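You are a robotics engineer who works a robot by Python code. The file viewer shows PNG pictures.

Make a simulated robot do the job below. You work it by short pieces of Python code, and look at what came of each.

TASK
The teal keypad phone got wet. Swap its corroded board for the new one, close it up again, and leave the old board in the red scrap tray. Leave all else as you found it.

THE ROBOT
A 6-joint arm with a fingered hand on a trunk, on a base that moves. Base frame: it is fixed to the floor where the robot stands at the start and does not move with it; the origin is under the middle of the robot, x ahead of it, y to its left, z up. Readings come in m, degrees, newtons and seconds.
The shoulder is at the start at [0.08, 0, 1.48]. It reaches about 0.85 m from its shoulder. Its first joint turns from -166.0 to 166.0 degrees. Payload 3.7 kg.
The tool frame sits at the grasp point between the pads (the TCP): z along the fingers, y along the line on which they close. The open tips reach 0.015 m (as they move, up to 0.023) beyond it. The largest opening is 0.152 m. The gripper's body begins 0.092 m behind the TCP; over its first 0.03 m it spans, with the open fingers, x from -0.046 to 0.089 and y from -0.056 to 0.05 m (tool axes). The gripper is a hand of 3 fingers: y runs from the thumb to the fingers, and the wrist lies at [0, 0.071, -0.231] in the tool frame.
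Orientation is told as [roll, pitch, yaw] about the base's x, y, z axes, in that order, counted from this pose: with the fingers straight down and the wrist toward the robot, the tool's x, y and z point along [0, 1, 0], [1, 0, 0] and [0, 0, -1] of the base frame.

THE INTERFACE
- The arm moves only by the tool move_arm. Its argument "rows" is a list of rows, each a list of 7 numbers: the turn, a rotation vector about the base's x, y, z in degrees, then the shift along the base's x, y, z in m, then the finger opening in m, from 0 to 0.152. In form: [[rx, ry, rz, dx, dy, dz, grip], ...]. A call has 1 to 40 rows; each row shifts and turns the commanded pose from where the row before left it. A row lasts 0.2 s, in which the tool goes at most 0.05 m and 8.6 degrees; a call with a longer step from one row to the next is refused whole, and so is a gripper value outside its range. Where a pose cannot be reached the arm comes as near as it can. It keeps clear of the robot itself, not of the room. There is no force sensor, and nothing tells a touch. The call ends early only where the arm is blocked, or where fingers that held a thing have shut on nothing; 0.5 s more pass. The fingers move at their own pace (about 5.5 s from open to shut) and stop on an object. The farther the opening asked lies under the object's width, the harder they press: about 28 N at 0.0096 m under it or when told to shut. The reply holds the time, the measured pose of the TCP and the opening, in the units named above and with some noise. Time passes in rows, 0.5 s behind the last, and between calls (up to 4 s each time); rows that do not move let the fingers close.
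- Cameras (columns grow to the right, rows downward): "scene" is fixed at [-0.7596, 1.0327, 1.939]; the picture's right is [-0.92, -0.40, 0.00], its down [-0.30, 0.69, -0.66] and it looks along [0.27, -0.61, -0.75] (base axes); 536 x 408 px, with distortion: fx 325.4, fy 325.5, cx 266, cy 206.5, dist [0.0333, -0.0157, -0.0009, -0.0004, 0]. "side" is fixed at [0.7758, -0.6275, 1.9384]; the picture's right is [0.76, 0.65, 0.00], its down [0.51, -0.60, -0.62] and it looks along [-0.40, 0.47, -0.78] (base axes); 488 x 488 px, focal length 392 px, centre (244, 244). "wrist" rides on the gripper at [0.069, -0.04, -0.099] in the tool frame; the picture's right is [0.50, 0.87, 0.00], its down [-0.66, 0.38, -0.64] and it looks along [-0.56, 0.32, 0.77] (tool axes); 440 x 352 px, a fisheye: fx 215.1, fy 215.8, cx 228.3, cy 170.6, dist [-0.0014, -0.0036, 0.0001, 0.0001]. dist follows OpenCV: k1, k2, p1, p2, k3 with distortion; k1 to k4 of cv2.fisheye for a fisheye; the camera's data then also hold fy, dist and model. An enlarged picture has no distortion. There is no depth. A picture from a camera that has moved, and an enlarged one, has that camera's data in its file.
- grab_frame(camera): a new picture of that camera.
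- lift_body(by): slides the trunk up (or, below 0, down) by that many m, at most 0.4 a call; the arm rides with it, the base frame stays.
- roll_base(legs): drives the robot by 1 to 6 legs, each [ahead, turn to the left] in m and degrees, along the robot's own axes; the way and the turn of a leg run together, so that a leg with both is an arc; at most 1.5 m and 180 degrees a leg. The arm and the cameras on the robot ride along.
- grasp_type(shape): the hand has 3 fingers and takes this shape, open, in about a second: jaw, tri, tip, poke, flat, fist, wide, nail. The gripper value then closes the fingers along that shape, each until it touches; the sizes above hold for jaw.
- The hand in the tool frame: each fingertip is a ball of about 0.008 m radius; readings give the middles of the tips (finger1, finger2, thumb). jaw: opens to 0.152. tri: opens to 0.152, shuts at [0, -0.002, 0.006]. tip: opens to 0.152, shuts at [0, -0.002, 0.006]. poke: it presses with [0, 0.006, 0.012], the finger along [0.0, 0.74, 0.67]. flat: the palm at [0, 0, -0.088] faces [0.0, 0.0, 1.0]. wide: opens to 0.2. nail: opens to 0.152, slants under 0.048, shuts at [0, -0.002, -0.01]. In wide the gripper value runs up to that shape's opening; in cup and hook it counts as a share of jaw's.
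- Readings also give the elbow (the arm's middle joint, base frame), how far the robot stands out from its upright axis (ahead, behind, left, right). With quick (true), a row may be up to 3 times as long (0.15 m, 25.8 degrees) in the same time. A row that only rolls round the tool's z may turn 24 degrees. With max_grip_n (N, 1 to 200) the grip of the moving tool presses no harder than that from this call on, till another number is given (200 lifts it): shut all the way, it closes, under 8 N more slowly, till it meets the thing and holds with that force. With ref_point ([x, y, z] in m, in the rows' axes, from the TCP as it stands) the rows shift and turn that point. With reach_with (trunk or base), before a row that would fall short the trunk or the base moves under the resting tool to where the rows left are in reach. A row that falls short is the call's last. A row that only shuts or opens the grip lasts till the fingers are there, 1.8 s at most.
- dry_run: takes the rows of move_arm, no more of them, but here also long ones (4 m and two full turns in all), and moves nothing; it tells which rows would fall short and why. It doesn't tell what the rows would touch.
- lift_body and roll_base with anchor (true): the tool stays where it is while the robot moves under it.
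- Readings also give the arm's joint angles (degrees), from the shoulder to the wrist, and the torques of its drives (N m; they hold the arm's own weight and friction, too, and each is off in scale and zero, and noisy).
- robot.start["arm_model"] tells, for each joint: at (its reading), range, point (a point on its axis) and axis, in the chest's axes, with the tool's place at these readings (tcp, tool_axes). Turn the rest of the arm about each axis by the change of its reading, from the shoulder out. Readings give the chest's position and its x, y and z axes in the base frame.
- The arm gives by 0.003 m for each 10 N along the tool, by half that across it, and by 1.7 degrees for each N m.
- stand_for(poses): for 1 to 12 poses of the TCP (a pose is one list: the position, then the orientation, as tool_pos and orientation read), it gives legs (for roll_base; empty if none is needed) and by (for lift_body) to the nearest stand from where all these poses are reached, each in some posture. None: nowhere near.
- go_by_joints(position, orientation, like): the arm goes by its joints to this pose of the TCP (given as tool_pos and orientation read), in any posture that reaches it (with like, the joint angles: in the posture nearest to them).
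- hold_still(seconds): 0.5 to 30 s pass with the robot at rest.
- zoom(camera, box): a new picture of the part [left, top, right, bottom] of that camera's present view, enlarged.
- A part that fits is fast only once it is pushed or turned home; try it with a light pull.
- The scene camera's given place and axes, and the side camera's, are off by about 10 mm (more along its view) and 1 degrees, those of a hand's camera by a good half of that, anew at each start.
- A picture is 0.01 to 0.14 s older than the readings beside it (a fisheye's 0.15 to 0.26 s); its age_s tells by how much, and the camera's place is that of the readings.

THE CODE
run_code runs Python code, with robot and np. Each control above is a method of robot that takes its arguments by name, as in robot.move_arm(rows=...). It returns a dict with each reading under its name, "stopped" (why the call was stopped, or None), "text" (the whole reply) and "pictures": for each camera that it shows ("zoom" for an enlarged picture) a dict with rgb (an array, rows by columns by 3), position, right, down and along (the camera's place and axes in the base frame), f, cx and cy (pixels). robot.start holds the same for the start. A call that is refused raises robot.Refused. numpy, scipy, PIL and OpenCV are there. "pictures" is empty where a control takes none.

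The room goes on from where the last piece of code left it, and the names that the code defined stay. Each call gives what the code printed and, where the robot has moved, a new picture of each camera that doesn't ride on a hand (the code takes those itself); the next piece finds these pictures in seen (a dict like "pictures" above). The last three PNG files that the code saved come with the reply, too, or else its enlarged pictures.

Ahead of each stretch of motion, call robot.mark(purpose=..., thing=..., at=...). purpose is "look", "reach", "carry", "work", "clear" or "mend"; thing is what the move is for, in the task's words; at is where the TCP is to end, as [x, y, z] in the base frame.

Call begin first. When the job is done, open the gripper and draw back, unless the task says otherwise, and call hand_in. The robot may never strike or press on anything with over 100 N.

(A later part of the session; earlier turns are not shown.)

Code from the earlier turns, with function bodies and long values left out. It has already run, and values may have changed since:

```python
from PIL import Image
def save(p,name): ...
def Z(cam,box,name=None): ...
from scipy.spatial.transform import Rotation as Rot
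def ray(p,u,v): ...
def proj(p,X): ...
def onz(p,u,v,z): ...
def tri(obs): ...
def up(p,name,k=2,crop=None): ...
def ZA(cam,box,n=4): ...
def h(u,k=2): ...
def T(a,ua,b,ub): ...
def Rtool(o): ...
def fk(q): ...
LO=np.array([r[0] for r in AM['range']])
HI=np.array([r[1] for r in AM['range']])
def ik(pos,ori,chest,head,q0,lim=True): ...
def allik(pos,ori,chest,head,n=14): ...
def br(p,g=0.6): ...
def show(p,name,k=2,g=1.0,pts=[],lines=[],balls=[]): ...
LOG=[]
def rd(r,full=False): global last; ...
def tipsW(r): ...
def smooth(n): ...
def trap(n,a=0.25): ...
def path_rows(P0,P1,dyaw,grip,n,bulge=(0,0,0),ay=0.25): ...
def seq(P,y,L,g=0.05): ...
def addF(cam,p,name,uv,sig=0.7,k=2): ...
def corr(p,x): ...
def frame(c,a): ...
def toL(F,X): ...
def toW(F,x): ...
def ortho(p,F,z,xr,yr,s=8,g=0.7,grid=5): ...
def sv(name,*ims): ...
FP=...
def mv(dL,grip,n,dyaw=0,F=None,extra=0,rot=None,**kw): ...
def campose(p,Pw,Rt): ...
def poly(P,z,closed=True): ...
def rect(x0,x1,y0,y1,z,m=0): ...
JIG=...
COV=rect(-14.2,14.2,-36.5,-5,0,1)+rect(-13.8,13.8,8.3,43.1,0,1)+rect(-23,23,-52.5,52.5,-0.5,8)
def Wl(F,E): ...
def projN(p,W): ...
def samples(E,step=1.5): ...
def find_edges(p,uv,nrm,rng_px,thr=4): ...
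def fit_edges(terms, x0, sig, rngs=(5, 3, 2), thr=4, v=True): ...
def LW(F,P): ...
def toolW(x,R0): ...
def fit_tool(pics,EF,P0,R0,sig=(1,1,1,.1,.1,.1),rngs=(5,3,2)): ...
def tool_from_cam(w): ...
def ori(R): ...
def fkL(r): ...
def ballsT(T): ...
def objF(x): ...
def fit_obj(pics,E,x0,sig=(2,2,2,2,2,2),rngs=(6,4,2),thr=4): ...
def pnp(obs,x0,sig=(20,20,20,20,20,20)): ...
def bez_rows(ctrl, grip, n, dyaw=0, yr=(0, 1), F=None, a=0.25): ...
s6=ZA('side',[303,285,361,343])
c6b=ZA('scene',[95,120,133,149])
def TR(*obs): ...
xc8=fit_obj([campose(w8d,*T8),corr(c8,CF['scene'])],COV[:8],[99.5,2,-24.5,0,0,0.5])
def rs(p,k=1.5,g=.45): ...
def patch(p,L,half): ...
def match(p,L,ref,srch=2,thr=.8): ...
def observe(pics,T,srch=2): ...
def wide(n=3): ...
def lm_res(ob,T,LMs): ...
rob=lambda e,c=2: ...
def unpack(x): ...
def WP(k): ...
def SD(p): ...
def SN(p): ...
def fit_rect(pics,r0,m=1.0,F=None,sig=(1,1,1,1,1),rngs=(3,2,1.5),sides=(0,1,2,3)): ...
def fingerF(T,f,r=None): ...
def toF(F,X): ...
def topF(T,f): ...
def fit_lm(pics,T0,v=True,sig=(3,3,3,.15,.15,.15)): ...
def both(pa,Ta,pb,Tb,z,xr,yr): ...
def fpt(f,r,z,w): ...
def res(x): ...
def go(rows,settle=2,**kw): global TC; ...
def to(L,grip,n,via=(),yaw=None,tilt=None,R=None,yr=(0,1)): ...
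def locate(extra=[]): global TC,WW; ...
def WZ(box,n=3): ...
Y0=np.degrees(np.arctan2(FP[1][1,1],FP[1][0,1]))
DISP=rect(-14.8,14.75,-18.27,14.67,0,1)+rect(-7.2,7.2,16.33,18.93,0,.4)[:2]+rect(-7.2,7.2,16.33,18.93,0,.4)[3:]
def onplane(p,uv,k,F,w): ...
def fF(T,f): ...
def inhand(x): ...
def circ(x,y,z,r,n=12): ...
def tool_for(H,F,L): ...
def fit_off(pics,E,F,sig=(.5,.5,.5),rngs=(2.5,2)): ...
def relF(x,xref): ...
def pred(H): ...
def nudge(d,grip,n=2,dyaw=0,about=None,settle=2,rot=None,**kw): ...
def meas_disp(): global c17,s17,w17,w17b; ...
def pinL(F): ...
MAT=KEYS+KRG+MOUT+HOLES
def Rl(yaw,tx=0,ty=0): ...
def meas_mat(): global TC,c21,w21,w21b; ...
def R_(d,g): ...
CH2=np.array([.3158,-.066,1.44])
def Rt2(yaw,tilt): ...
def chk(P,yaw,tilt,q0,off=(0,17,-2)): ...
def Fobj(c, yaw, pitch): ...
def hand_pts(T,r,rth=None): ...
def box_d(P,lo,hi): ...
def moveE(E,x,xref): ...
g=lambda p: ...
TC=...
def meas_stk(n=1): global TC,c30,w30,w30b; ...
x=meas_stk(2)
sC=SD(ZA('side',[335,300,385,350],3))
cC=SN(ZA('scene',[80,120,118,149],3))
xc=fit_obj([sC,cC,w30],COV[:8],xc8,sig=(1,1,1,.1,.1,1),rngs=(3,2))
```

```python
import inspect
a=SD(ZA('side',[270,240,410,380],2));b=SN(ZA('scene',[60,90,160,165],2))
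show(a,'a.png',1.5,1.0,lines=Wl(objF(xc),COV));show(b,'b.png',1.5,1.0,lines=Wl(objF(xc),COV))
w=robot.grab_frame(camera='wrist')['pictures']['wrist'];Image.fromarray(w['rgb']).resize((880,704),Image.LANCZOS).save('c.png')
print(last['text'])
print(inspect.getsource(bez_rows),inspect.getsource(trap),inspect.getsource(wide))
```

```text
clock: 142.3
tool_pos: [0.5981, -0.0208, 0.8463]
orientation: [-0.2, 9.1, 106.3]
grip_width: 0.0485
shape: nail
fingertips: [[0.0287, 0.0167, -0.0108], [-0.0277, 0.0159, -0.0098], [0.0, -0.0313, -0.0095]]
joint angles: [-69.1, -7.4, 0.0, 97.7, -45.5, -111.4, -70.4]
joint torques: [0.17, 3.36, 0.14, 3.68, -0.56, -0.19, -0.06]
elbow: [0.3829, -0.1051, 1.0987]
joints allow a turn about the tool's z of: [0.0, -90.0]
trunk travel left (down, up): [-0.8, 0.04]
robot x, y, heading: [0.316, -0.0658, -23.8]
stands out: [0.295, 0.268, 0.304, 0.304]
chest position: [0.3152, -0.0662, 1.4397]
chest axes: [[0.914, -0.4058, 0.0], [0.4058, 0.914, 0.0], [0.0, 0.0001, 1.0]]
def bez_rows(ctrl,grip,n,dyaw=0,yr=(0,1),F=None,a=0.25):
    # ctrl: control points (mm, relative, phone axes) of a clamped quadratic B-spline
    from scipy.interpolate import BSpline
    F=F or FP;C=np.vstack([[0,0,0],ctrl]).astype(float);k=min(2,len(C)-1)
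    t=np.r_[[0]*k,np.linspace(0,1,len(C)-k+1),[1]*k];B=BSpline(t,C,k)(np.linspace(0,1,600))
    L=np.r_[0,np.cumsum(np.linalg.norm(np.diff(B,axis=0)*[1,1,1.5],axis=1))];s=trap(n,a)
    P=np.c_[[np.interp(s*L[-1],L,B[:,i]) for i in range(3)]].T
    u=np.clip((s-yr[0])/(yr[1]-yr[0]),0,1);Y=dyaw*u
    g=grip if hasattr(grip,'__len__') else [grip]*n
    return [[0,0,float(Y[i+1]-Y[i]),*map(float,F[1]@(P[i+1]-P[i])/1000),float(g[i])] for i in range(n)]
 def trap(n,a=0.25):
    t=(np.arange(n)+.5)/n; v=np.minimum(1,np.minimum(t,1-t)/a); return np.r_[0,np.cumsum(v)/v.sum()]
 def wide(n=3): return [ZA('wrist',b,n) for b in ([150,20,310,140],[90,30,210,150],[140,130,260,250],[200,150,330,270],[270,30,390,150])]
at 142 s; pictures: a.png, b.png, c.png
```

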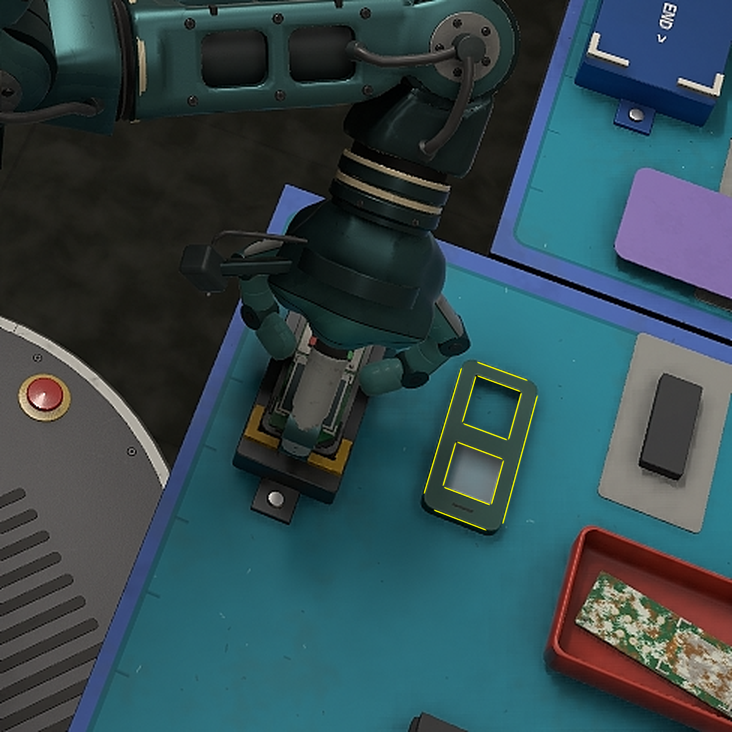

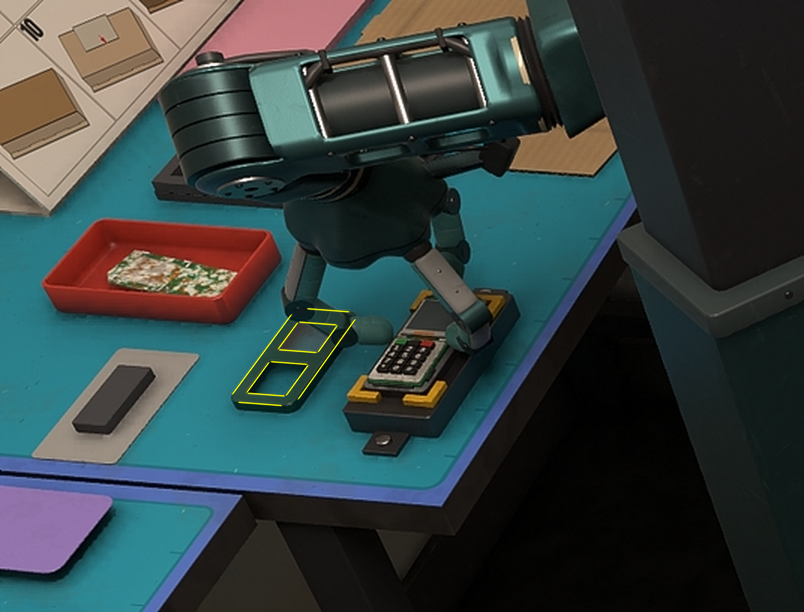

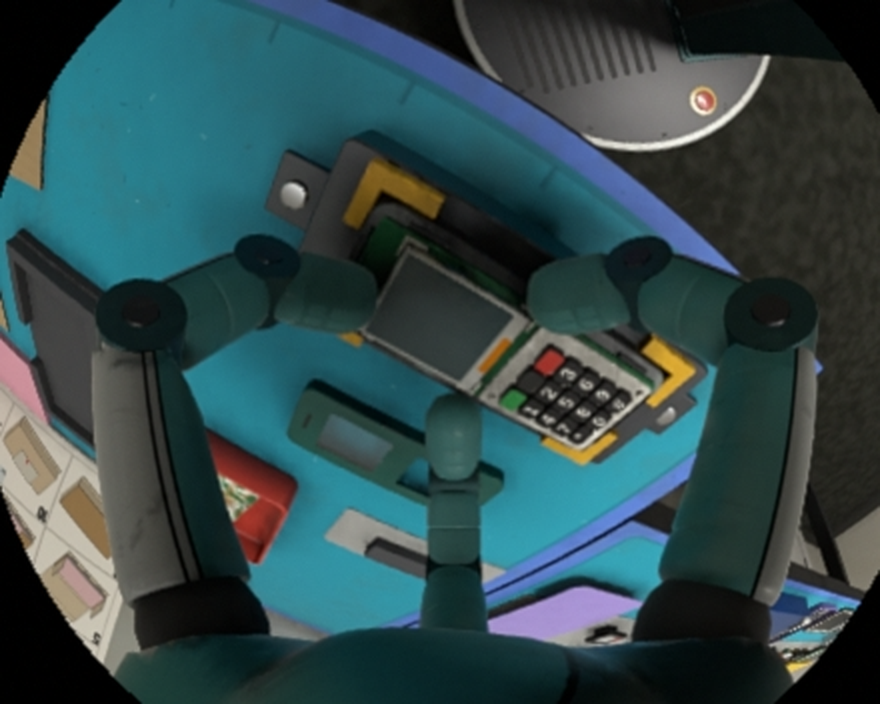

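```python
q0=last['joint angles'];print(LO,HI,CH2)
for yaw in (106,136,166,196.4):
    for L in ([0,0,0],[0,0,40],[0,0,90],[50,0,40],[105,0,40],[105,0,-18]):
        q,e=ik(toW(FP,L),[0,0,yaw],CH2,-23.85,q0);print(yaw,L,q.round(1),round(e,2))
    q0=q
for i,(r,w) in enumerate(LOG[:22]):
    print(i,r['clock'],toL(FP,np.array(r['tool_pos'])).round(1),r['orientation'],r['grip_width'],r.get('shape'),(np.array(r['fingertips'])*1000).round(1).tolist(),r['joint torques'])
```

```text
[-164.  -66.    0.    2. -164. -115. -172.] [164. 124.   0. 147. 164.  55. 172.] [ 0.3158 -0.066   1.44  ]
106 [0, 0, 0] [ -64.9   -9.4    0.   104.   -38.1 -109.4  -73.3] 0.0
106 [0, 0, 40] [ -64.4   -9.8    0.   112.8  -40.1 -115.   -79.4] 3.31
106 [0, 0, 90] [ -61.3  -12.2    0.   124.1  -40.8 -115.   -87.4] 26.32
106 [50, 0, 40] [ -60.7   -1.6    0.   104.8  -40.9 -113.5  -82.6] 0.0
106 [105, 0, 40] [ -57.5    7.1    0.    94.4  -40.7 -110.1  -84. ] 0.0
106 [105, 0, -18] [ -57.5    7.6    0.    81.2  -38.5 -100.3  -75.5] 0.0
136 [0, 0, 0] [-66.7 -15.4   0.  109.1 -39.9 -90.8 -94.8] 0.0
136 [0, 0, 40] [ -66.7  -15.4    0.   117.8  -40.3  -97.5 -100.5] 0.0
136 [0, 0, 90] [ -66.6  -13.8    0.   127.5  -41.9 -106.  -108.1] 0.0
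136 [50, 0, 40] [ -61.6   -7.6    0.   111.   -39.7  -95.  -104.9] 0.0
136 [105, 0, 40] [ -57.8    1.     0.   101.9  -39.   -92.3 -107.4] 0.0
136 [105, 0, -18] [-57.8   1.2   0.   89.1 -39.3 -82.5 -99.5] 0.0
166 [0, 0, 0] [ -62.8  -21.2    0.   113.3  -33.4  -69.  -121.2] 0.0
166 [0, 0, 40] [ -62.8  -21.3    0.   122.1  -31.9  -76.3 -126.1] 0.0
166 [0, 0, 90] [ -62.8  -19.9    0.   132.1  -31.   -86.1 -132.2] 0.0
166 [50, 0, 40] [ -57.8  -13.2    0.   116.   -29.5  -75.5 -131.6] 0.0
166 [105, 0, 40] [ -54.3   -4.3    0.   107.7  -27.9  -74.4 -135. ] 0.0
166 [105, 0, -18] [ -54.3   -4.2    0.    95.   -30.2  -63.4 -128.4] 0.0
196.4 [0, 0, 0] [ -51.8  -24.6    0.   115.4   -9.4  -51.8 -165.3] 0.0
196.4 [0, 0, 40] [ -51.8  -24.9    0.   124.2   -8.5  -60.2 -166.9] 0.0
196.4 [0, 0, 90] [ -51.8  -23.7    0.   134.5   -7.8  -71.6 -168.7] 0.0
196.4 [50, 0, 40] [ -48.9  -16.2    0.   118.4   -6.3  -62.7 -170.5] 0.0
196.4 [105, 0, 40] [ -47.4   -7.     0.   110.4   -5.4  -63.7 -172. ] 1.21
196.4 [105, 0, -18] [ -47.1   -6.9    0.    97.7   -5.6  -51.2 -171.3] 0.0
0 2.4 [-217.3 -473.8   94.7] [0.0, -0.2, -23.8] 0.152 jaw [[72.9, 42.1, 5.6], [-72.8, 41.9, 6.4], [0.0, -84.1, 6.5]] [0.47, 13.51, 0.27, 3.8, -0.28, -0.31, -0.11]
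1 6.5 [  3.7 -26.6  40.4] [0.1, -0.1, 106.3] 0.0719 jaw [[38.4, 22.4, 5.1], [-37.3, 22.4, 5.8], [-0.6, -44.5, 6.4]] [0.99, 2.04, 0.33, 4.12, -0.4, -0.11, -0.08]
2 8.3 [  2.5 -25.    2.9] [0.1, -0.1, 106.3] 0.062 jaw [[35.2, 20.1, 6.7], [-34.8, 19.6, 6.7], [-0.5, -40.5, 6.0]] [0.14, 2.52, 0.36, 3.71, -0.45, -0.13, -0.01]
3 9.3 [  1.5 -24.9   1.6] [0.2, 0.0, 106.2] 0.0507 jaw [[27.4, 15.6, 5.9], [-28.6, 17.0, 6.6], [-0.2, -32.0, 4.8]] [0.11, 3.54, 0.4, 3.9, 0.15, -0.08, -0.19]
4 11.2 [  1.8 -23.4  21.9] [0.2, -0.1, 106.3] 0.0477 jaw [[28.5, 16.2, 6.0], [-28.6, 17.0, 6.6], [0.3, -26.5, 5.0]] [0.32, 2.92, 0.31, 3.62, -0.46, -0.05, -0.11]
5 15.3 [102.  -33.3 -15.8] [-0.3, -0.2, 106.3] 0.0478 jaw [[27.7, 16.3, 5.5], [-28.6, 17.4, 4.3], [-0.3, -24.5, 3.7]] [0.34, 6.54, 0.16, 3.96, -0.47, -0.09, -0.07]
6 16.2 [101.8 -33.7 -16.8] [-0.3, -0.2, 106.3] 0.0478 jaw [[28.2, 15.6, 5.8], [-28.6, 17.4, 4.3], [-0.3, -24.5, 3.7]] [0.31, 7.06, 0.22, 3.77, -0.49, -0.11, -0.06]
7 19.0 [ 92.2 -32.2  29.6] [-0.3, -0.1, 106.3] 0.065 jaw [[35.1, 20.1, 5.9], [-34.6, 19.8, 5.8], [-0.3, -39.6, 5.7]] [-0.05, 6.28, 0.16, 3.79, -0.46, -0.13, -0.03]
8 19.9 [ 92.5 -32.1  29.5] [-0.3, -0.2, 106.2] 0.1424 nail [[72.0, 42.5, 5.9], [-71.9, 40.6, 6.0], [-0.4, -82.6, 6.4]] [0.34, 6.63, 0.4, 3.92, -0.51, -0.01, -0.1]
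9 25.4 [  2.  -33.4  22.2] [-0.3, -0.2, 106.2] 0.0423 nail [[26.2, 15.2, -9.6], [-26.0, 15.1, -9.4], [0.0, -29.6, -9.6]] [0.08, 2.33, 0.28, 4.13, -0.45, -0.03, -0.04]
10 25.9 [  2.1 -33.4  22.2] [-0.3, -0.2, 106.2] 0.0423 nail [[26.2, 15.2, -9.6], [-26.0, 15.1, -9.4], [0.0, -29.6, -9.6]] [0.69, 2.92, 0.32, 3.56, -0.47, -0.08, -0.08]
11 27.8 [  3.  -34.5  -3.8] [0.3, 0.2, 106.7] 0.0396 nail [[24.9, 13.4, -9.7], [-23.3, 13.8, -10.3], [0.4, -29.1, -9.7]] [0.36, 2.27, 0.32, 3.88, -0.49, -0.11, -0.09]
12 28.5 [  1.7 -34.5  -5.2] [0.3, 0.2, 106.7] 0.0396 nail [[24.9, 13.4, -9.7], [-23.3, 13.8, -10.3], [0.4, -29.1, -9.7]] [0.29, 2.79, 0.05, 3.73, -0.44, -0.13, -0.07]
13 30.1 [  1.8 -34.4  -5.1] [0.3, 0.2, 106.7] 0.0257 nail [[18.4, 10.5, -10.2], [-16.9, 10.9, -9.7], [0.3, -23.0, -9.7]] [0.53, 2.53, 0.5, 3.88, -0.45, -0.14, -0.11]
14 44.8 [  2.4 -34.2  -6.4] [0.3, 0.2, 106.7] 0.037 nail [[22.6, 13.3, -9.7], [-23.8, 13.6, -9.3], [-0.3, -28.3, -10.0]] [-0.25, 2.4, 0.19, 4.04, -0.44, -0.22, -0.05]
15 50.1 [  2.2 -34.2  -6.4] [0.3, 0.2, 106.7] 0.0327 nail [[21.7, 13.2, -10.0], [-22.3, 13.5, -9.6], [0.2, -22.6, -11.1]] [0.35, 2.7, 0.65, 3.78, -0.48, -0.13, -0.08]
16 51.4 [  2.4 -33.2   8.4] [0.3, 0.2, 106.7] 0.0327 nail [[21.7, 13.2, -10.0], [-22.3, 13.5, -9.6], [0.2, -22.6, -11.1]] [0.51, 2.43, 0.28, 3.75, -0.47, -0.06, -0.08]
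17 55.0 [201.3  27.5  25.8] [0.3, 2.8, 106.6] 0.0327 nail [[21.7, 13.2, -10.0], [-22.3, 13.5, -9.6], [0.2, -22.6, -11.1]] [-0.18, 12.11, 0.29, 4.06, -0.51, -0.26, -0.05]
18 56.1 [201.8  27.  -13.3] [0.3, 3.3, 106.6] 0.0327 nail [[21.7, 13.2, -10.0], [-22.3, 13.5, -9.6], [0.2, -22.6, -11.1]] [0.32, 12.21, 0.29, 3.77, -0.52, -0.12, -0.11]
19 57.3 [202.6  29.2 -17.9] [0.2, 3.4, 106.6] 0.0327 nail [[21.7, 13.2, -10.0], [-22.3, 13.5, -9.6], [0.2, -22.6, -11.1]] [0.51, 11.93, 0.23, 3.53, -0.52, -0.29, -0.15]
20 58.3 [202.2  27.1 -20.2] [0.2, 3.4, 106.6] 0.0327 nail [[21.7, 13.2, -10.0], [-22.3, 13.5, -9.6], [0.2, -22.6, -11.1]] [0.47, 12.1, 0.33, 3.84, -0.54, -0.31, -0.14]
21 59.4 [201.8  26.9 -20.2] [0.3, 3.4, 106.6] 0.0428 nail [[25.9, 15.4, -10.2], [-25.3, 16.0, -9.5], [0.0, -30.6, -10.0]] [0.37, 12.73, 0.14, 3.6, -0.51, -0.23, -0.11]
at 142 s; pictures: none, as the robot has not moved
```

```python
for i,(r,w) in enumerate(LOG):
    if i>=22: print(i,r['clock'],toL(FP,np.array(r['tool_pos'])).round(1),r['orientation'],r['grip_width'],r.get('shape'),(np.array(r['fingertips'])*1000).round(1).tolist())
for i in (3,4,5,15): print(LOG[i][0]['text'])
```

```text
22 63.1 [ 4.8 11.8  1.9] [-0.1, 6.1, 106.3] 0.0353 nail [[21.7, 11.7, -9.8], [-22.2, 12.5, -10.8], [0.2, -26.5, -10.3]]
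23 64.2 [ 0.7 14.3 -2.5] [-0.1, 6.1, 106.3] 0.0353 nail [[21.7, 11.7, -9.8], [-22.2, 12.5, -10.8], [0.2, -26.5, -10.3]]
24 69.7 [ 2.4 11.9 -2.1] [-0.3, 5.9, 106.1] 0.0292 nail [[21.3, 12.0, -9.3], [-19.3, 11.8, -9.9], [-0.2, -20.9, -12.8]]
25 74.1 [ 1.6 12.8  1.7] [-0.2, 6.0, 106.2] 0.0293 nail [[21.3, 12.0, -9.3], [-19.3, 11.8, -9.9], [-0.2, -20.9, -12.8]]
26 83.1 [201.1  73.9 -11.5] [0.8, 5.8, 107.0] 0.0293 nail [[21.3, 12.0, -9.3], [-19.3, 11.8, -9.9], [-0.2, -20.9, -12.8]]
27 90.4 [201.7  74.6 -14.8] [0.8, 5.8, 107.0] 0.0293 nail [[21.3, 12.0, -9.3], [-19.3, 11.8, -9.9], [-0.2, -20.9, -12.8]]
28 98.1 [202.9  74.6 -16.7] [0.8, 5.8, 107.0] 0.0293 nail [[21.3, 12.0, -9.3], [-19.3, 11.8, -9.9], [-0.2, -20.9, -12.8]]
29 104.5 [203.1  74.7 -16.7] [0.8, 5.8, 107.0] 0.0293 nail [[21.3, 12.0, -9.3], [-19.3, 11.8, -9.9], [-0.2, -20.9, -12.8]]
30 106.6 [203.1  74.7 -16.7] [0.8, 5.8, 107.0] 0.0371 nail [[23.1, 14.0, -10.1], [-23.8, 14.3, -9.8], [0.1, -26.9, -10.3]]
31 110.3 [  2.2 -14.4  -2.7] [0.2, 9.2, 106.5] 0.0476 nail [[27.4, 15.8, -10.2], [-28.0, 15.6, -9.6], [-0.7, -32.2, -9.7]]
32 111.6 [  2.1 -16.5  -6.8] [0.2, 9.2, 106.5] 0.0477 nail [[27.9, 16.4, -10.7], [-27.5, 15.8, -9.6], [-0.7, -32.2, -9.7]]
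33 113.0 [  2.3 -16.4  -7. ] [0.2, 9.2, 106.5] 0.0396 nail [[25.2, 13.6, -10.2], [-24.8, 14.0, -10.4], [0.2, -24.3, -11.3]]
34 114.2 [  2.6 -16.6   3.5] [0.2, 9.2, 106.5] 0.0394 nail [[25.2, 13.6, -10.2], [-24.8, 14.0, -10.4], [0.2, -24.3, -11.3]]
35 119.1 [246.4 -75.3  -6.8] [-0.6, -1.7, -175.2] 0.0394 nail [[25.2, 13.6, -10.2], [-24.8, 14.0, -10.4], [0.2, -24.3, -11.3]]
36 120.4 [246.1 -76.4 -14.4] [-0.6, -1.6, -175.2] 0.0394 nail [[25.2, 13.6, -10.2], [-24.8, 14.0, -10.4], [0.2, -24.3, -11.3]]
37 121.8 [245.6 -76.5 -14.1] [-0.6, -1.6, -175.2] 0.0484 nail [[27.8, 15.5, -11.1], [-28.2, 16.4, -10.6], [-0.4, -32.4, -10.0]]
38 125.9 [202.1  46.1 -15.2] [0.5, 9.0, 106.8] 0.0487 nail [[27.8, 15.5, -11.1], [-28.2, 16.4, -10.6], [-0.4, -32.4, -10.0]]
39 127.0 [202.6  45.8 -20.7] [0.5, 9.0, 106.8] 0.0487 nail [[27.8, 15.5, -11.1], [-28.2, 16.4, -10.6], [-0.4, -32.4, -10.0]]
40 132.4 [202.5  45.7 -21. ] [0.5, 9.0, 106.8] 0.0411 nail [[25.7, 14.7, -10.3], [-25.6, 15.2, -10.3], [-0.2, -25.3, -11.4]]
41 133.7 [203.1  47.9 -13.8] [0.5, 9.0, 106.8] 0.0411 nail [[25.7, 14.7, -10.3], [-25.6, 15.2, -10.3], [-0.2, -25.3, -11.4]]
42 138.2 [  1.9 -15.    0.6] [-0.3, 9.0, 106.8] 0.0411 nail [[25.7, 14.7, -10.3], [-25.6, 15.2, -10.3], [-0.2, -25.3, -11.4]]
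43 139.3 [  2.5 -15.7  -5. ] [-0.4, 9.0, 106.8] 0.0411 nail [[25.7, 14.7, -10.3], [-25.6, 15.2, -10.3], [-0.2, -25.3, -11.4]]
44 140.4 [  2.2 -15.1  -5. ] [-0.3, 9.0, 106.8] 0.0413 nail [[27.1, 15.3, -11.1], [-25.6, 15.2, -10.3], [-0.2, -25.3, -11.4]]
45 141.3 [  2.6 -15.1  -6.9] [-0.2, 9.1, 106.3] 0.0414 nail [[27.0, 14.9, -10.2], [-25.6, 15.2, -10.3], [-0.2, -25.3, -11.4]]
46 142.3 [  2.6 -15.1  -6.9] [-0.2, 9.1, 106.3] 0.0485 nail [[28.7, 16.7, -10.8], [-27.7, 15.9, -9.8], [0.0, -31.3, -9.5]]
clock: 9.3
tool_pos: [0.5998, -0.0305, 0.8548]
orientation: [0.2, 0.0, 106.2]
grip_width: 0.0507
shape: jaw
fingertips: [[0.0274, 0.0156, 0.0059], [-0.0286, 0.017, 0.0066], [-0.0002, -0.032, 0.0048]]
joint angles: [-59.4, -9.9, 0.0, 96.5, -38.0, -99.6, -73.0]
joint torques: [0.11, 3.54, 0.4, 3.9, 0.15, -0.08, -0.19]
elbow: [0.3683, -0.1163, 1.1381]
joints allow a turn about the tool's z of: [30.0, -80.0]
trunk travel left (down, up): [-0.84, 0.0]
robot x, y, heading: [0.316, -0.0658, -23.9]
stands out: [0.301, 0.268, 0.304, 0.304]
chest position: [0.3166, -0.0674, 1.4798]
chest axes: [[0.9139, -0.4059, -0.0008], [0.4059, 0.9139, 0.0004], [0.0005, -0.0006, 1.0]]
clock: 11.2
tool_pos: [0.5997, -0.029, 0.8751]
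orientation: [0.2, -0.1, 106.3]
grip_width: 0.0477
shape: jaw
fingertips: [[0.0285, 0.0162, 0.006], [-0.0286, 0.017, 0.0066], [0.0003, -0.0265, 0.005]]
joint angles: [-59.6, -10.3, 0.0, 101.0, -38.4, -102.9, -75.4]
joint torques: [0.32, 2.92, 0.31, 3.62, -0.46, -0.05, -0.11]
elbow: [0.3698, -0.1154, 1.1424]
joints allow a turn about the tool's z of: [20.0, -80.0]
trunk travel left (down, up): [-0.84, 0.0]
robot x, y, heading: [0.3159, -0.0658, -23.8]
stands out: [0.299, 0.268, 0.304, 0.304]
chest position: [0.3171, -0.0669, 1.4786]
chest axes: [[0.9139, -0.4059, -0.0001], [0.4059, 0.9139, 0.0001], [0.0001, -0.0001, 1.0]]
clock: 15.3
tool_pos: [0.6986, -0.0103, 0.8374]
orientation: [-0.3, -0.2, 106.3]
grip_width: 0.0478
shape: jaw
fingertips: [[0.0277, 0.0163, 0.0055], [-0.0286, 0.0174, 0.0043], [-0.0003, -0.0245, 0.0037]]
joint angles: [-52.2, 6.8, 0.0, 73.9, -38.8, -90.2, -74.7]
joint torques: [0.34, 6.54, 0.16, 3.96, -0.47, -0.09, -0.07]
elbow: [0.4578, -0.0633, 1.1423]
joints allow a turn about the tool's z of: [260.0, -80.0]
trunk travel left (down, up): [-0.84, 0.0]
robot x, y, heading: [0.316, -0.0658, -23.8]
stands out: [0.381, 0.268, 0.319, 0.304]
chest position: [0.317, -0.0666, 1.4786]
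chest axes: [[0.914, -0.4058, 0.0], [0.4058, 0.914, -0.0001], [0.0, 0.0001, 1.0]]
clock: 50.1
tool_pos: [0.6031, -0.0393, 0.8468]
orientation: [0.3, 0.2, 106.7]
grip_width: 0.0327
shape: nail
fingertips: [[0.0217, 0.0132, -0.01], [-0.0223, 0.0135, -0.0096], [0.0002, -0.0226, -0.0111]]
joint angles: [-57.5, -9.9, 0.0, 94.3, -38.4, -96.7, -73.6]
joint torques: [0.35, 2.7, 0.65, 3.78, -0.48, -0.13, -0.08]
elbow: [0.3696, -0.1118, 1.135]
joints allow a turn about the tool's z of: [40.0, -80.0]
trunk travel left (down, up): [-0.84, 0.0]
robot x, y, heading: [0.316, -0.0658, -23.8]
stands out: [0.309, 0.268, 0.304, 0.304]
chest position: [0.317, -0.0667, 1.4786]
chest axes: [[0.914, -0.4058, 0.0], [0.4058, 0.914, 0.0], [0.0, 0.0, 1.0]]
at 142 s; pictures: none, as the robot has not moved
```

```python
YG=Y0+0.56+30
G=toL(FP,toW(objF(xc),[10.25,0,0]));print(G)
c=toL(FP,TC[0])
rows=to([G[0],G[1],32],[0.048]*3+[0.056,0.062,0.068,0.074,0.08,0.086,0.092,0.098,0.104],12,via=[[c[0],c[1],14],[c[0]+4,c[1],30],[50,-8,34]],yaw=YG,yr=(0.13,0.9))
P,R=TC;q=last['joint angles']
for w in rows:
    P=P+np.array(w[3:6]);R=Rot.from_rotvec(np.radians(w[:3])).as_matrix()@R
    q,e=ik(P,ori(R),CH2,-23.85,q);r_=(w[6]+.016)/2
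    tips=[toL(FP,P+R@np.array([r_*np.cos(a),r_*np.sin(a),-0.010])).round(0) for a in np.radians([30,150,270])]
    print(toL(FP,P).round(1),ori(R).round(1),q[5].round(1),round(e,2),tips)
print(robot.dry_run(rows=rows)['text'])
```

```text
[109.6796   2.6677 -24.8165]
[  0.9 -16.7  -4.6] [ -0.3   8.9 106.2] -111.5 0.0 [array([-27.,   1.,   3.]), array([29.,  1.,  3.]), array([  1., -47.,  10.])]
[  0.9 -16.7   1.3] [ -0.3   8.9 106.2] -112.4 0.0 [array([-27.,   1.,   9.]), array([29.,  1.,  9.]), array([  1., -47.,  16.])]
[  1.4 -16.7  11. ] [ -0.2   8.5 107.7] -112.8 0.0 [array([-27.,  -0.,  18.]), array([29.,  1., 19.]), array([  2., -47.,  26.])]
[  3.  -16.7  22.6] [  0.1   7.2 112.1] -111.1 0.0 [array([-30.,  -1.,  30.]), array([32.,  5., 30.]), array([  7., -51.,  37.])]
[ 15.3 -14.6  30.2] [  0.3   6.  116.6] -108.3 0.0 [array([-22.,  -0.,  38.]), array([45., 11., 38.]), array([ 22., -52.,  44.])]
[ 32.1 -11.4  32.3] [  0.4   4.7 121. ] -104.6 0.0 [array([-8.,  0., 41.]), array([62., 19., 40.]), array([ 43., -51.,  46.])]
[49.4 -8.2 32.9] [  0.5   3.4 125.4] -100.8 0.0 [array([ 5.,  1., 42.]), array([79., 26., 41.]), array([ 64., -50.,  46.])]
[66.6 -5.1 33. ] [  0.4   2.1 129.8] -97.0 0.0 [array([19.,  1., 42.]), array([95., 34., 42.]), array([ 86., -49.,  45.])]
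[83.8 -2.  32.7] [  0.2   0.8 134.3] -93.2 0.0 [array([33.,  0., 43.]), array([111.,  41.,  42.]), array([108., -47.,  43.])]
[98.2  0.6 32.4] [  0.    0.  136.9] -90.9 0.0 [array([44.,  0., 42.]), array([125.,  48.,  42.]), array([126., -46.,  42.])]
[106.8   2.2  32.1] [  0.    0.  136.9] -90.5 0.0 [array([50.,  2., 42.]), array([135.,  52.,  42.]), array([136., -47.,  42.])]
[109.7   2.7  32. ] [  0.    0.  136.9] -90.4 0.0 [array([50.,  2., 42.]), array([139.,  55.,  42.]), array([140., -49.,  42.])]
every row is in reach
fingertips at the last pose, as now bent (base frame): [[0.668, 0.018, 0.895], [0.706, 0.059, 0.895], [0.722, 0.005, 0.895]]
at 142 s; pictures: scene, side
```

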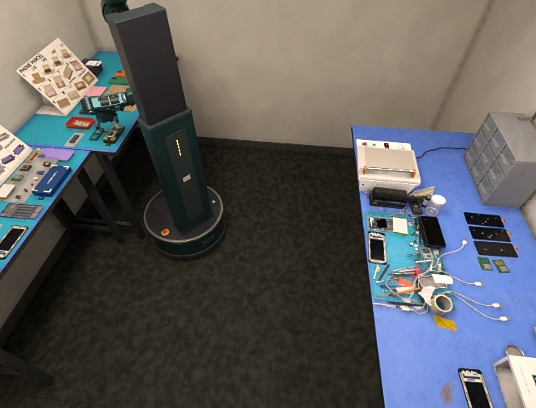

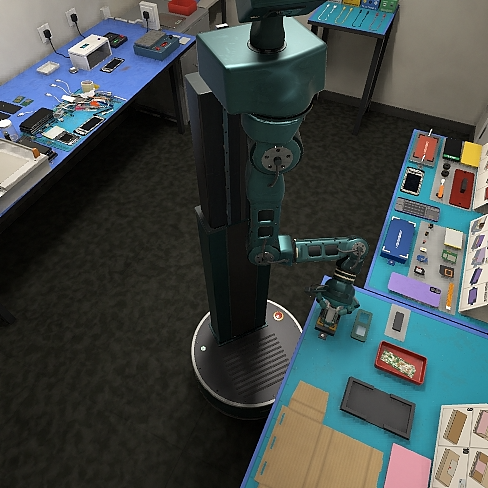

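```python
robot.mark(purpose='reach',thing="the teal phone's front cover",at=[float(v) for v in toW(FP,[G[0],G[1],-17])])
r=go(rows,settle=0)
if not r['stopped']:
    r=robot.grasp_type(shape='jaw');rd(r)
ps=SD(ZA('side',[303,285,361,343],4));pn=SN(ZA('scene',[95,120,133,149],4))
xd=fit_obj([ps,pn],DISP,np.array([0.12,-19.61,-1.42,0,0,0]))
xm=fit_obj([ps,pn],MAT,np.array([0.62,25.43,-4.84,0,0,0]))
show(ps,'a.png',1.5);show(pn,'b.png',1.5)
w=robot.grab_frame(camera='wrist')['pictures']['wrist'];Image.fromarray(w['rgb']).resize((880,704),Image.LANCZOS).save('c.png')
```

```text
t 145.1 pos [0.6981, 0.0262, 0.8856] [0.4, 0.1, 137.1] grip 0.1007 tips [[0.0514, 0.0302, 0.0056], [-0.0516, 0.0297, 0.0052], [-0.0006, -0.0594, 0.0058]] 
 q [-58.0, 2.2, 0.0, 98.8, -38.9, -90.4, -107.2] tq [0.19, 6.24, 0.49, 4.57, -0.59, 0.28, -0.04] chest [0.3153, -0.0662, 1.4397]
t 146.0 pos [0.6979, 0.0261, 0.8856] [0.4, 0.2, 137.1] grip 0.1472 tips [[0.0732, 0.0416, 0.0064], [-0.0726, 0.0413, 0.005], [0.0006, -0.0837, 0.0068]] 
 q [-58.0, 2.1, 0.0, 98.9, -38.9, -90.4, -107.2] tq [0.43, 6.38, 0.15, 4.08, -0.49, 0.2, -0.1] chest [0.3153, -0.0662, 1.4397]
  n [129, 128] med px 0.25 sd [0.07 0.08 0.1  0.36 0.44 0.32]
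  obj [  0.09 -19.66  -1.47  -0.4   -0.09  -0.11]
  n [423, 380] med px 0.38 sd [0.05 0.05 0.05 0.19 0.22 0.17]
  obj [ 0.54 25.38 -4.89 -0.23 -0.37 -0.34]
at 146 s; pictures: scene, side, a.png, b.png, c.png
```

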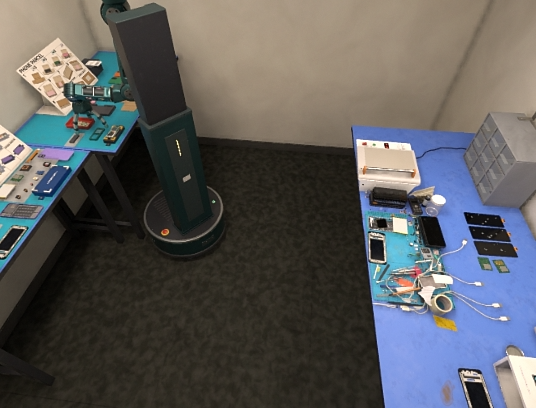

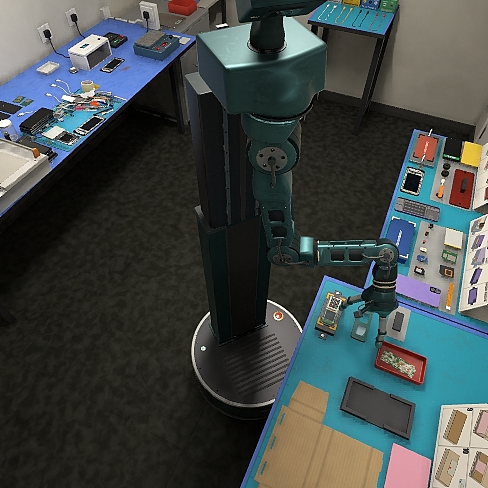

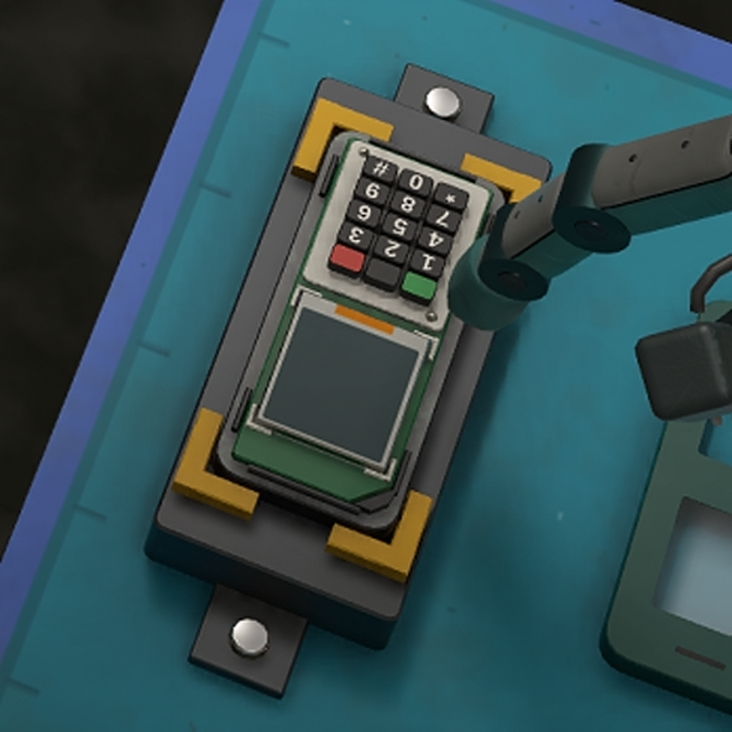

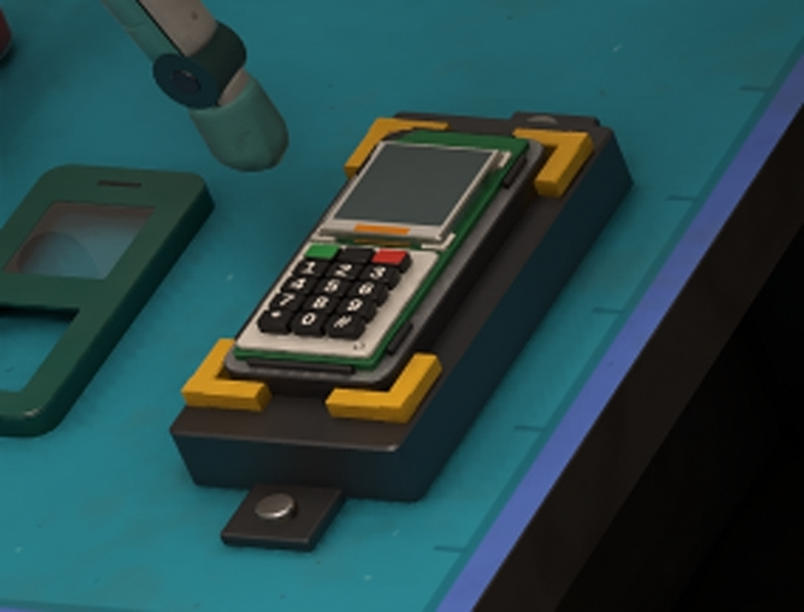

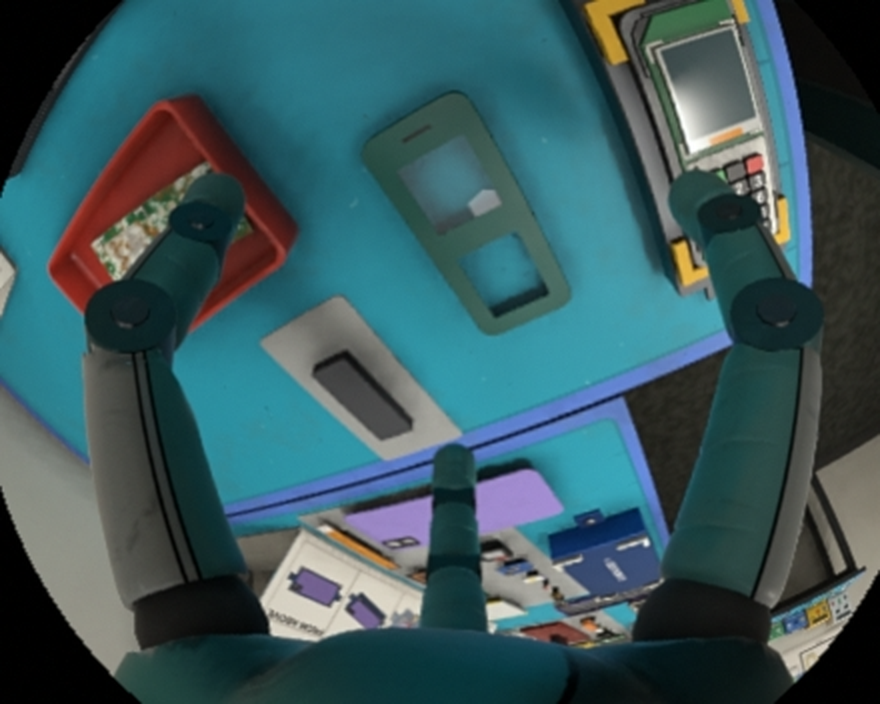

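```python
print(toL(FP,TC[0]),toL(FP,np.array(last['tool_pos'])))
T_cmd=TC
pw=ZA('wrist',[160,30,310,180],4);pj=ZA('wrist',[270,0,420,160],3)
locate([pj])
pw=campose(pw,*TC)
ps=SD(ZA('side',[335,300,385,350],4));pn=SN(ZA('scene',[80,120,118,149],4))
x1=fit_obj([pw],COV[:8],xc,sig=(2,2,.1,.3,.3,2));x2=fit_obj([ps,pn],COV[:8],xc);x3=fit_obj([pw,ps,pn],COV[:8],xc)
show(pw,'a.png',2,lines=Wl(objF(x3),COV));show(campose(pj,*TC),'b.png',2,lines=Wl(objF(xd),DISP)+Wl(FP,JIG))
```

```text
[109.6796   2.6677  32.    ] [111.5861   1.8122  32.3882]
  lm 11 tool [109.55   1.59  31.28   0.02   0.2   -0.01] d [-0.13 -1.08 -0.72] ori [  0.16  -0.12 136.91] cost 1.5 sd [0.1  0.1  0.15 0.08 0.06 0.03]
  n [209] med px 0.24 sd [0.06 0.07 0.1  0.2  0.29 0.13]
  obj [ 99.27   2.67 -24.89   0.03  -0.56   0.31]
  n [200, 223] med px 0.48 sd [0.06 0.07 0.07 0.13 0.29 0.13]
  obj [ 99.38   2.65 -25.07   0.15  -0.25   0.31]
  n [209, 200, 222] med px 0.48 sd [0.05 0.05 0.06 0.11 0.27 0.1 ]
  obj [ 99.34   2.68 -25.04   0.17  -0.28   0.35]
at 146 s; pictures: a.png, b.png
```

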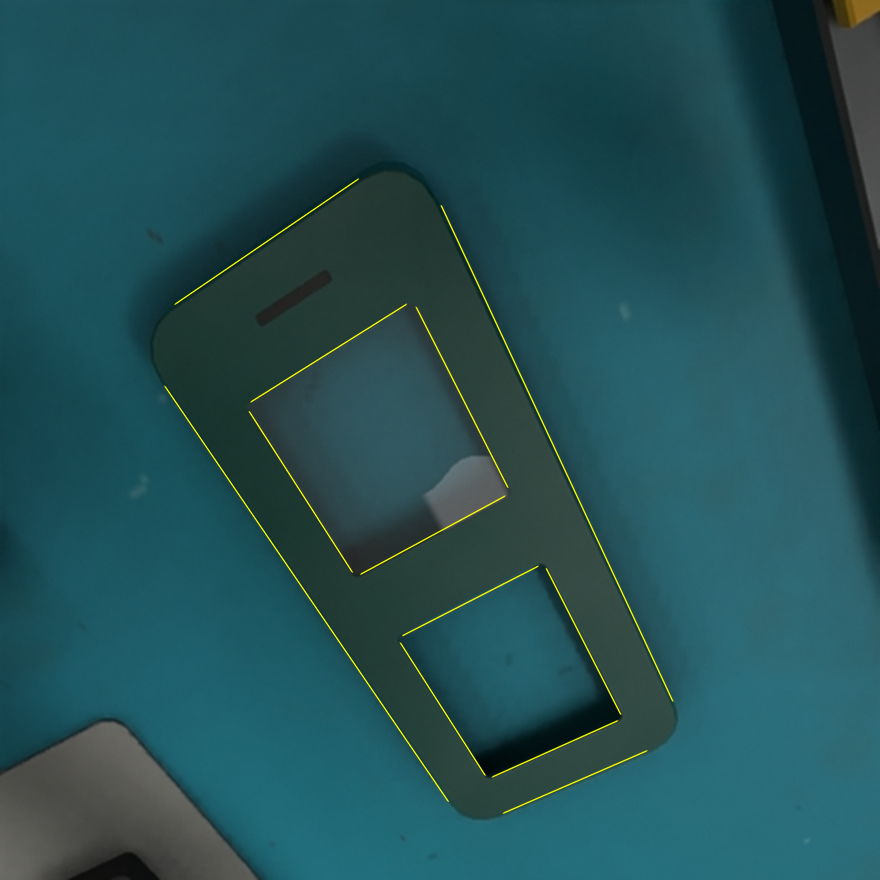

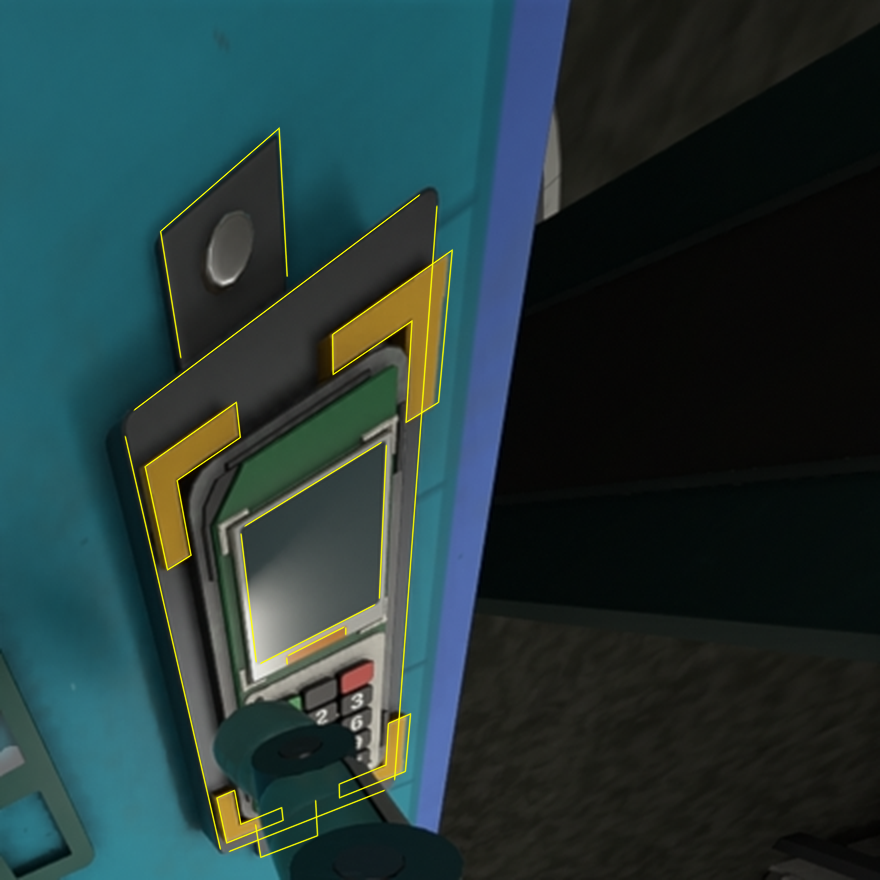

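```python
xc=np.array([99.33,2.67,-24.9,0,0,0.33])
G=toL(FP,toW(objF(xc),[10.25,0,0]))
rows=to([G[0],G[1],-16.5],0.080,15,R=Rtool([0,0,Y0+30.33]))
r=go(rows)
locate()
pw=WZ([130,70,330,260],4);x1=fit_obj([pw],COV[:8],xc,sig=(2,2,.1,.3,.3,2))
tips=[TC[0]+TC[1]@np.array(t) for t in r['fingertips']];print([toL(objF(xc),t).round(1) for t in tips])
ps=SD(ZA('side',[330,295,390,355],3));pn=SN(ZA('scene',[78,116,120,149],3))
show(pw,'a.png',2,1.3,lines=Wl(objF(xc),COV[:8]),balls=tips);show(ps,'b.png',1.5,1.3,balls=tips);show(pn,'c.png',1.5,1.3,balls=tips)
```

```text
t 151.2 pos [0.6994, 0.0282, 0.8374] [-0.1, 0.3, 137.0] grip 0.0794 tips [[0.0423, 0.0237, 0.0067], [-0.0417, 0.0242, 0.0055], [0.0001, -0.0483, 0.0065]] 
 q [-58.4, 2.3, 0.0, 88.2, -39.5, -82.2, -100.0] tq [0.27, 6.53, 0.2, 4.22, -0.48, 0.13, -0.05] chest [0.3152, -0.0662, 1.4397]
  lm 7 tool [110.55   3.21 -16.13   0.03  -0.13   0.2 ] d [0.97 0.48 0.37] ori [ -0.13   0.04 136.89] cost 2.3 sd [0.08 0.07 0.16 0.09 0.09 0.04]
  n [218] med px 0.26 sd [0.06 0.08 0.09 0.17 0.27 0.12]
  obj [ 99.38   2.57 -24.86   0.12  -0.12   0.35]
[array([-37.2,  -0.3,   2. ]), array([35.1, 42.4,  3.3]), array([ 35.4, -41.3,   2.3])]
at 151 s; pictures: scene, side, a.png, b.png, c.png
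```

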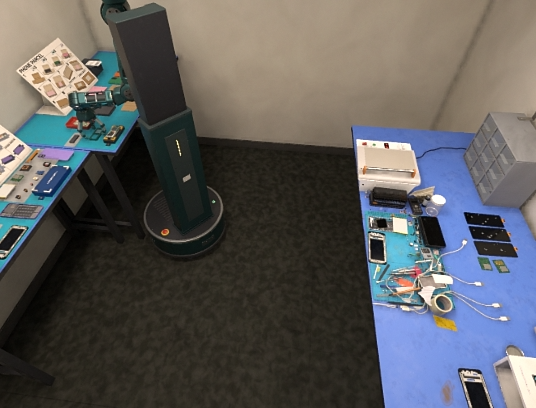

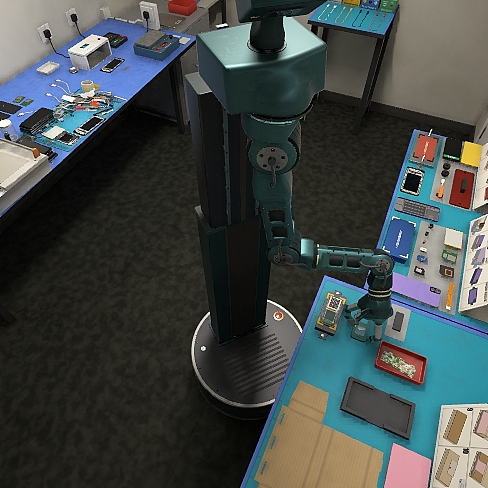

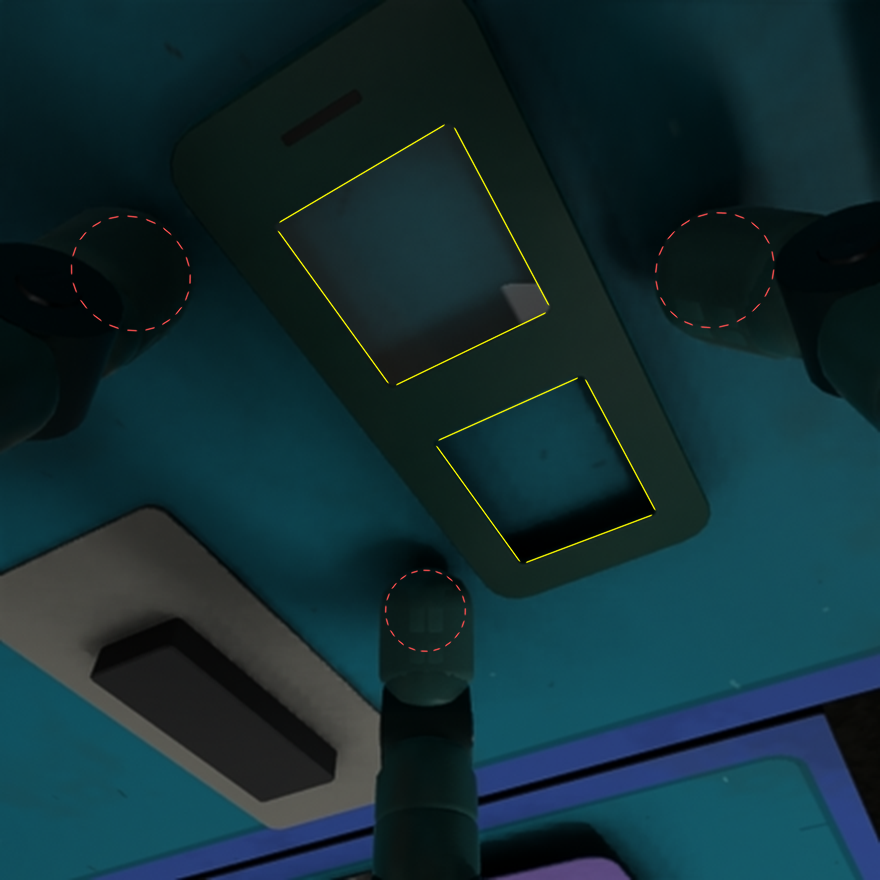

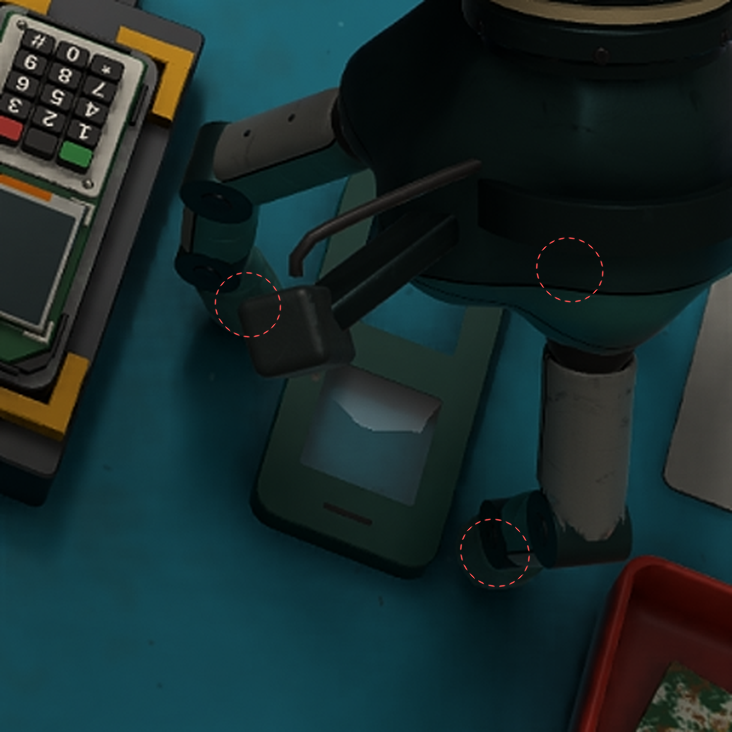

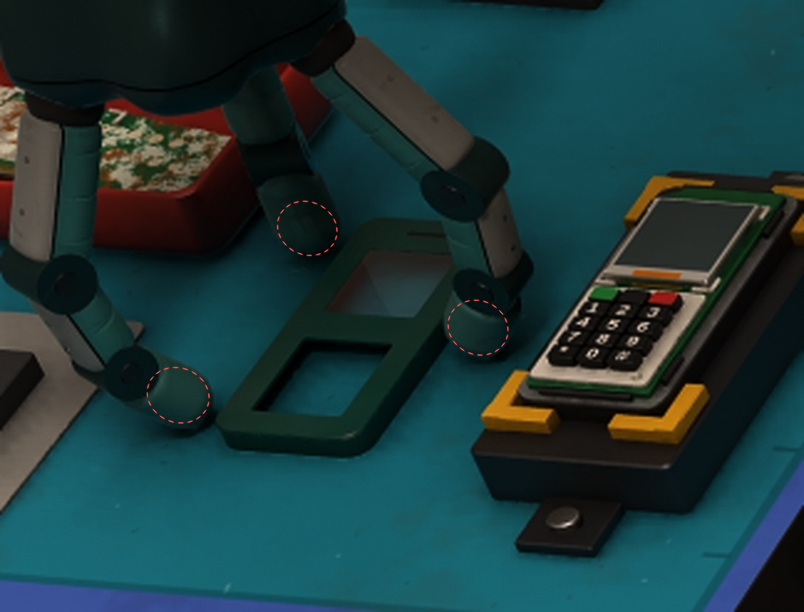

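```python
r=go([R_([-0.7,-0.4,-1.0],0.075),R_([0,0,0],0.059)],settle=3,max_grip_n=6)
locate()
pw=WZ([130,70,330,260],4);x1=fit_obj([pw],COV[:8],xc,sig=(2,2,.3,.5,.5,2))
tips=[TC[0]+TC[1]@np.array(t) for t in r['fingertips']];print([toL(objF(x1),t).round(1) for t in tips])
ps=SD(ZA('side',[330,295,390,355],3));pn=SN(ZA('scene',[78,116,120,149],3))
show(pw,'a.png',2,0.6,lines=Wl(objF(x1),COV[:8]));show(ps,'b.png',1.5,0.7);show(pn,'c.png',1.5,0.7)
```

```text
t 153.3 pos [0.6991, 0.0285, 0.8378] [-0.2, 0.3, 136.9] grip 0.0565 tips [[0.0333, 0.0196, 0.0061], [-0.0303, 0.0183, 0.0047], [-0.0004, -0.0349, 0.005]] 
 q [-58.2, 2.2, 0.0, 88.5, -39.5, -82.3, -100.2] tq [0.68, 4.96, 0.05, 3.2, -0.28, 0.29, -0.03] chest [0.3147, -0.0664, 1.4397]
  lm 5 tool [109.89   2.32 -15.37   0.03  -0.01  -0.04] d [ 0.04 -0.49  1.76] ori [ -0.16   0.02 136.85] cost 1.0 sd [0.1  0.09 0.18 0.11 0.11 0.05]
  n [218] med px 0.24 sd [0.07 0.12 0.22 0.23 0.41 0.13]
  obj [ 99.02   2.42 -24.76   0.    -0.16   0.46]
[array([-27.7,   0.1,   3.3]), array([28. , 30.8,  4.7]), array([ 28.7, -30.2,   4.3])]
at 153 s; pictures: scene, side, a.png, b.png, c.png
```

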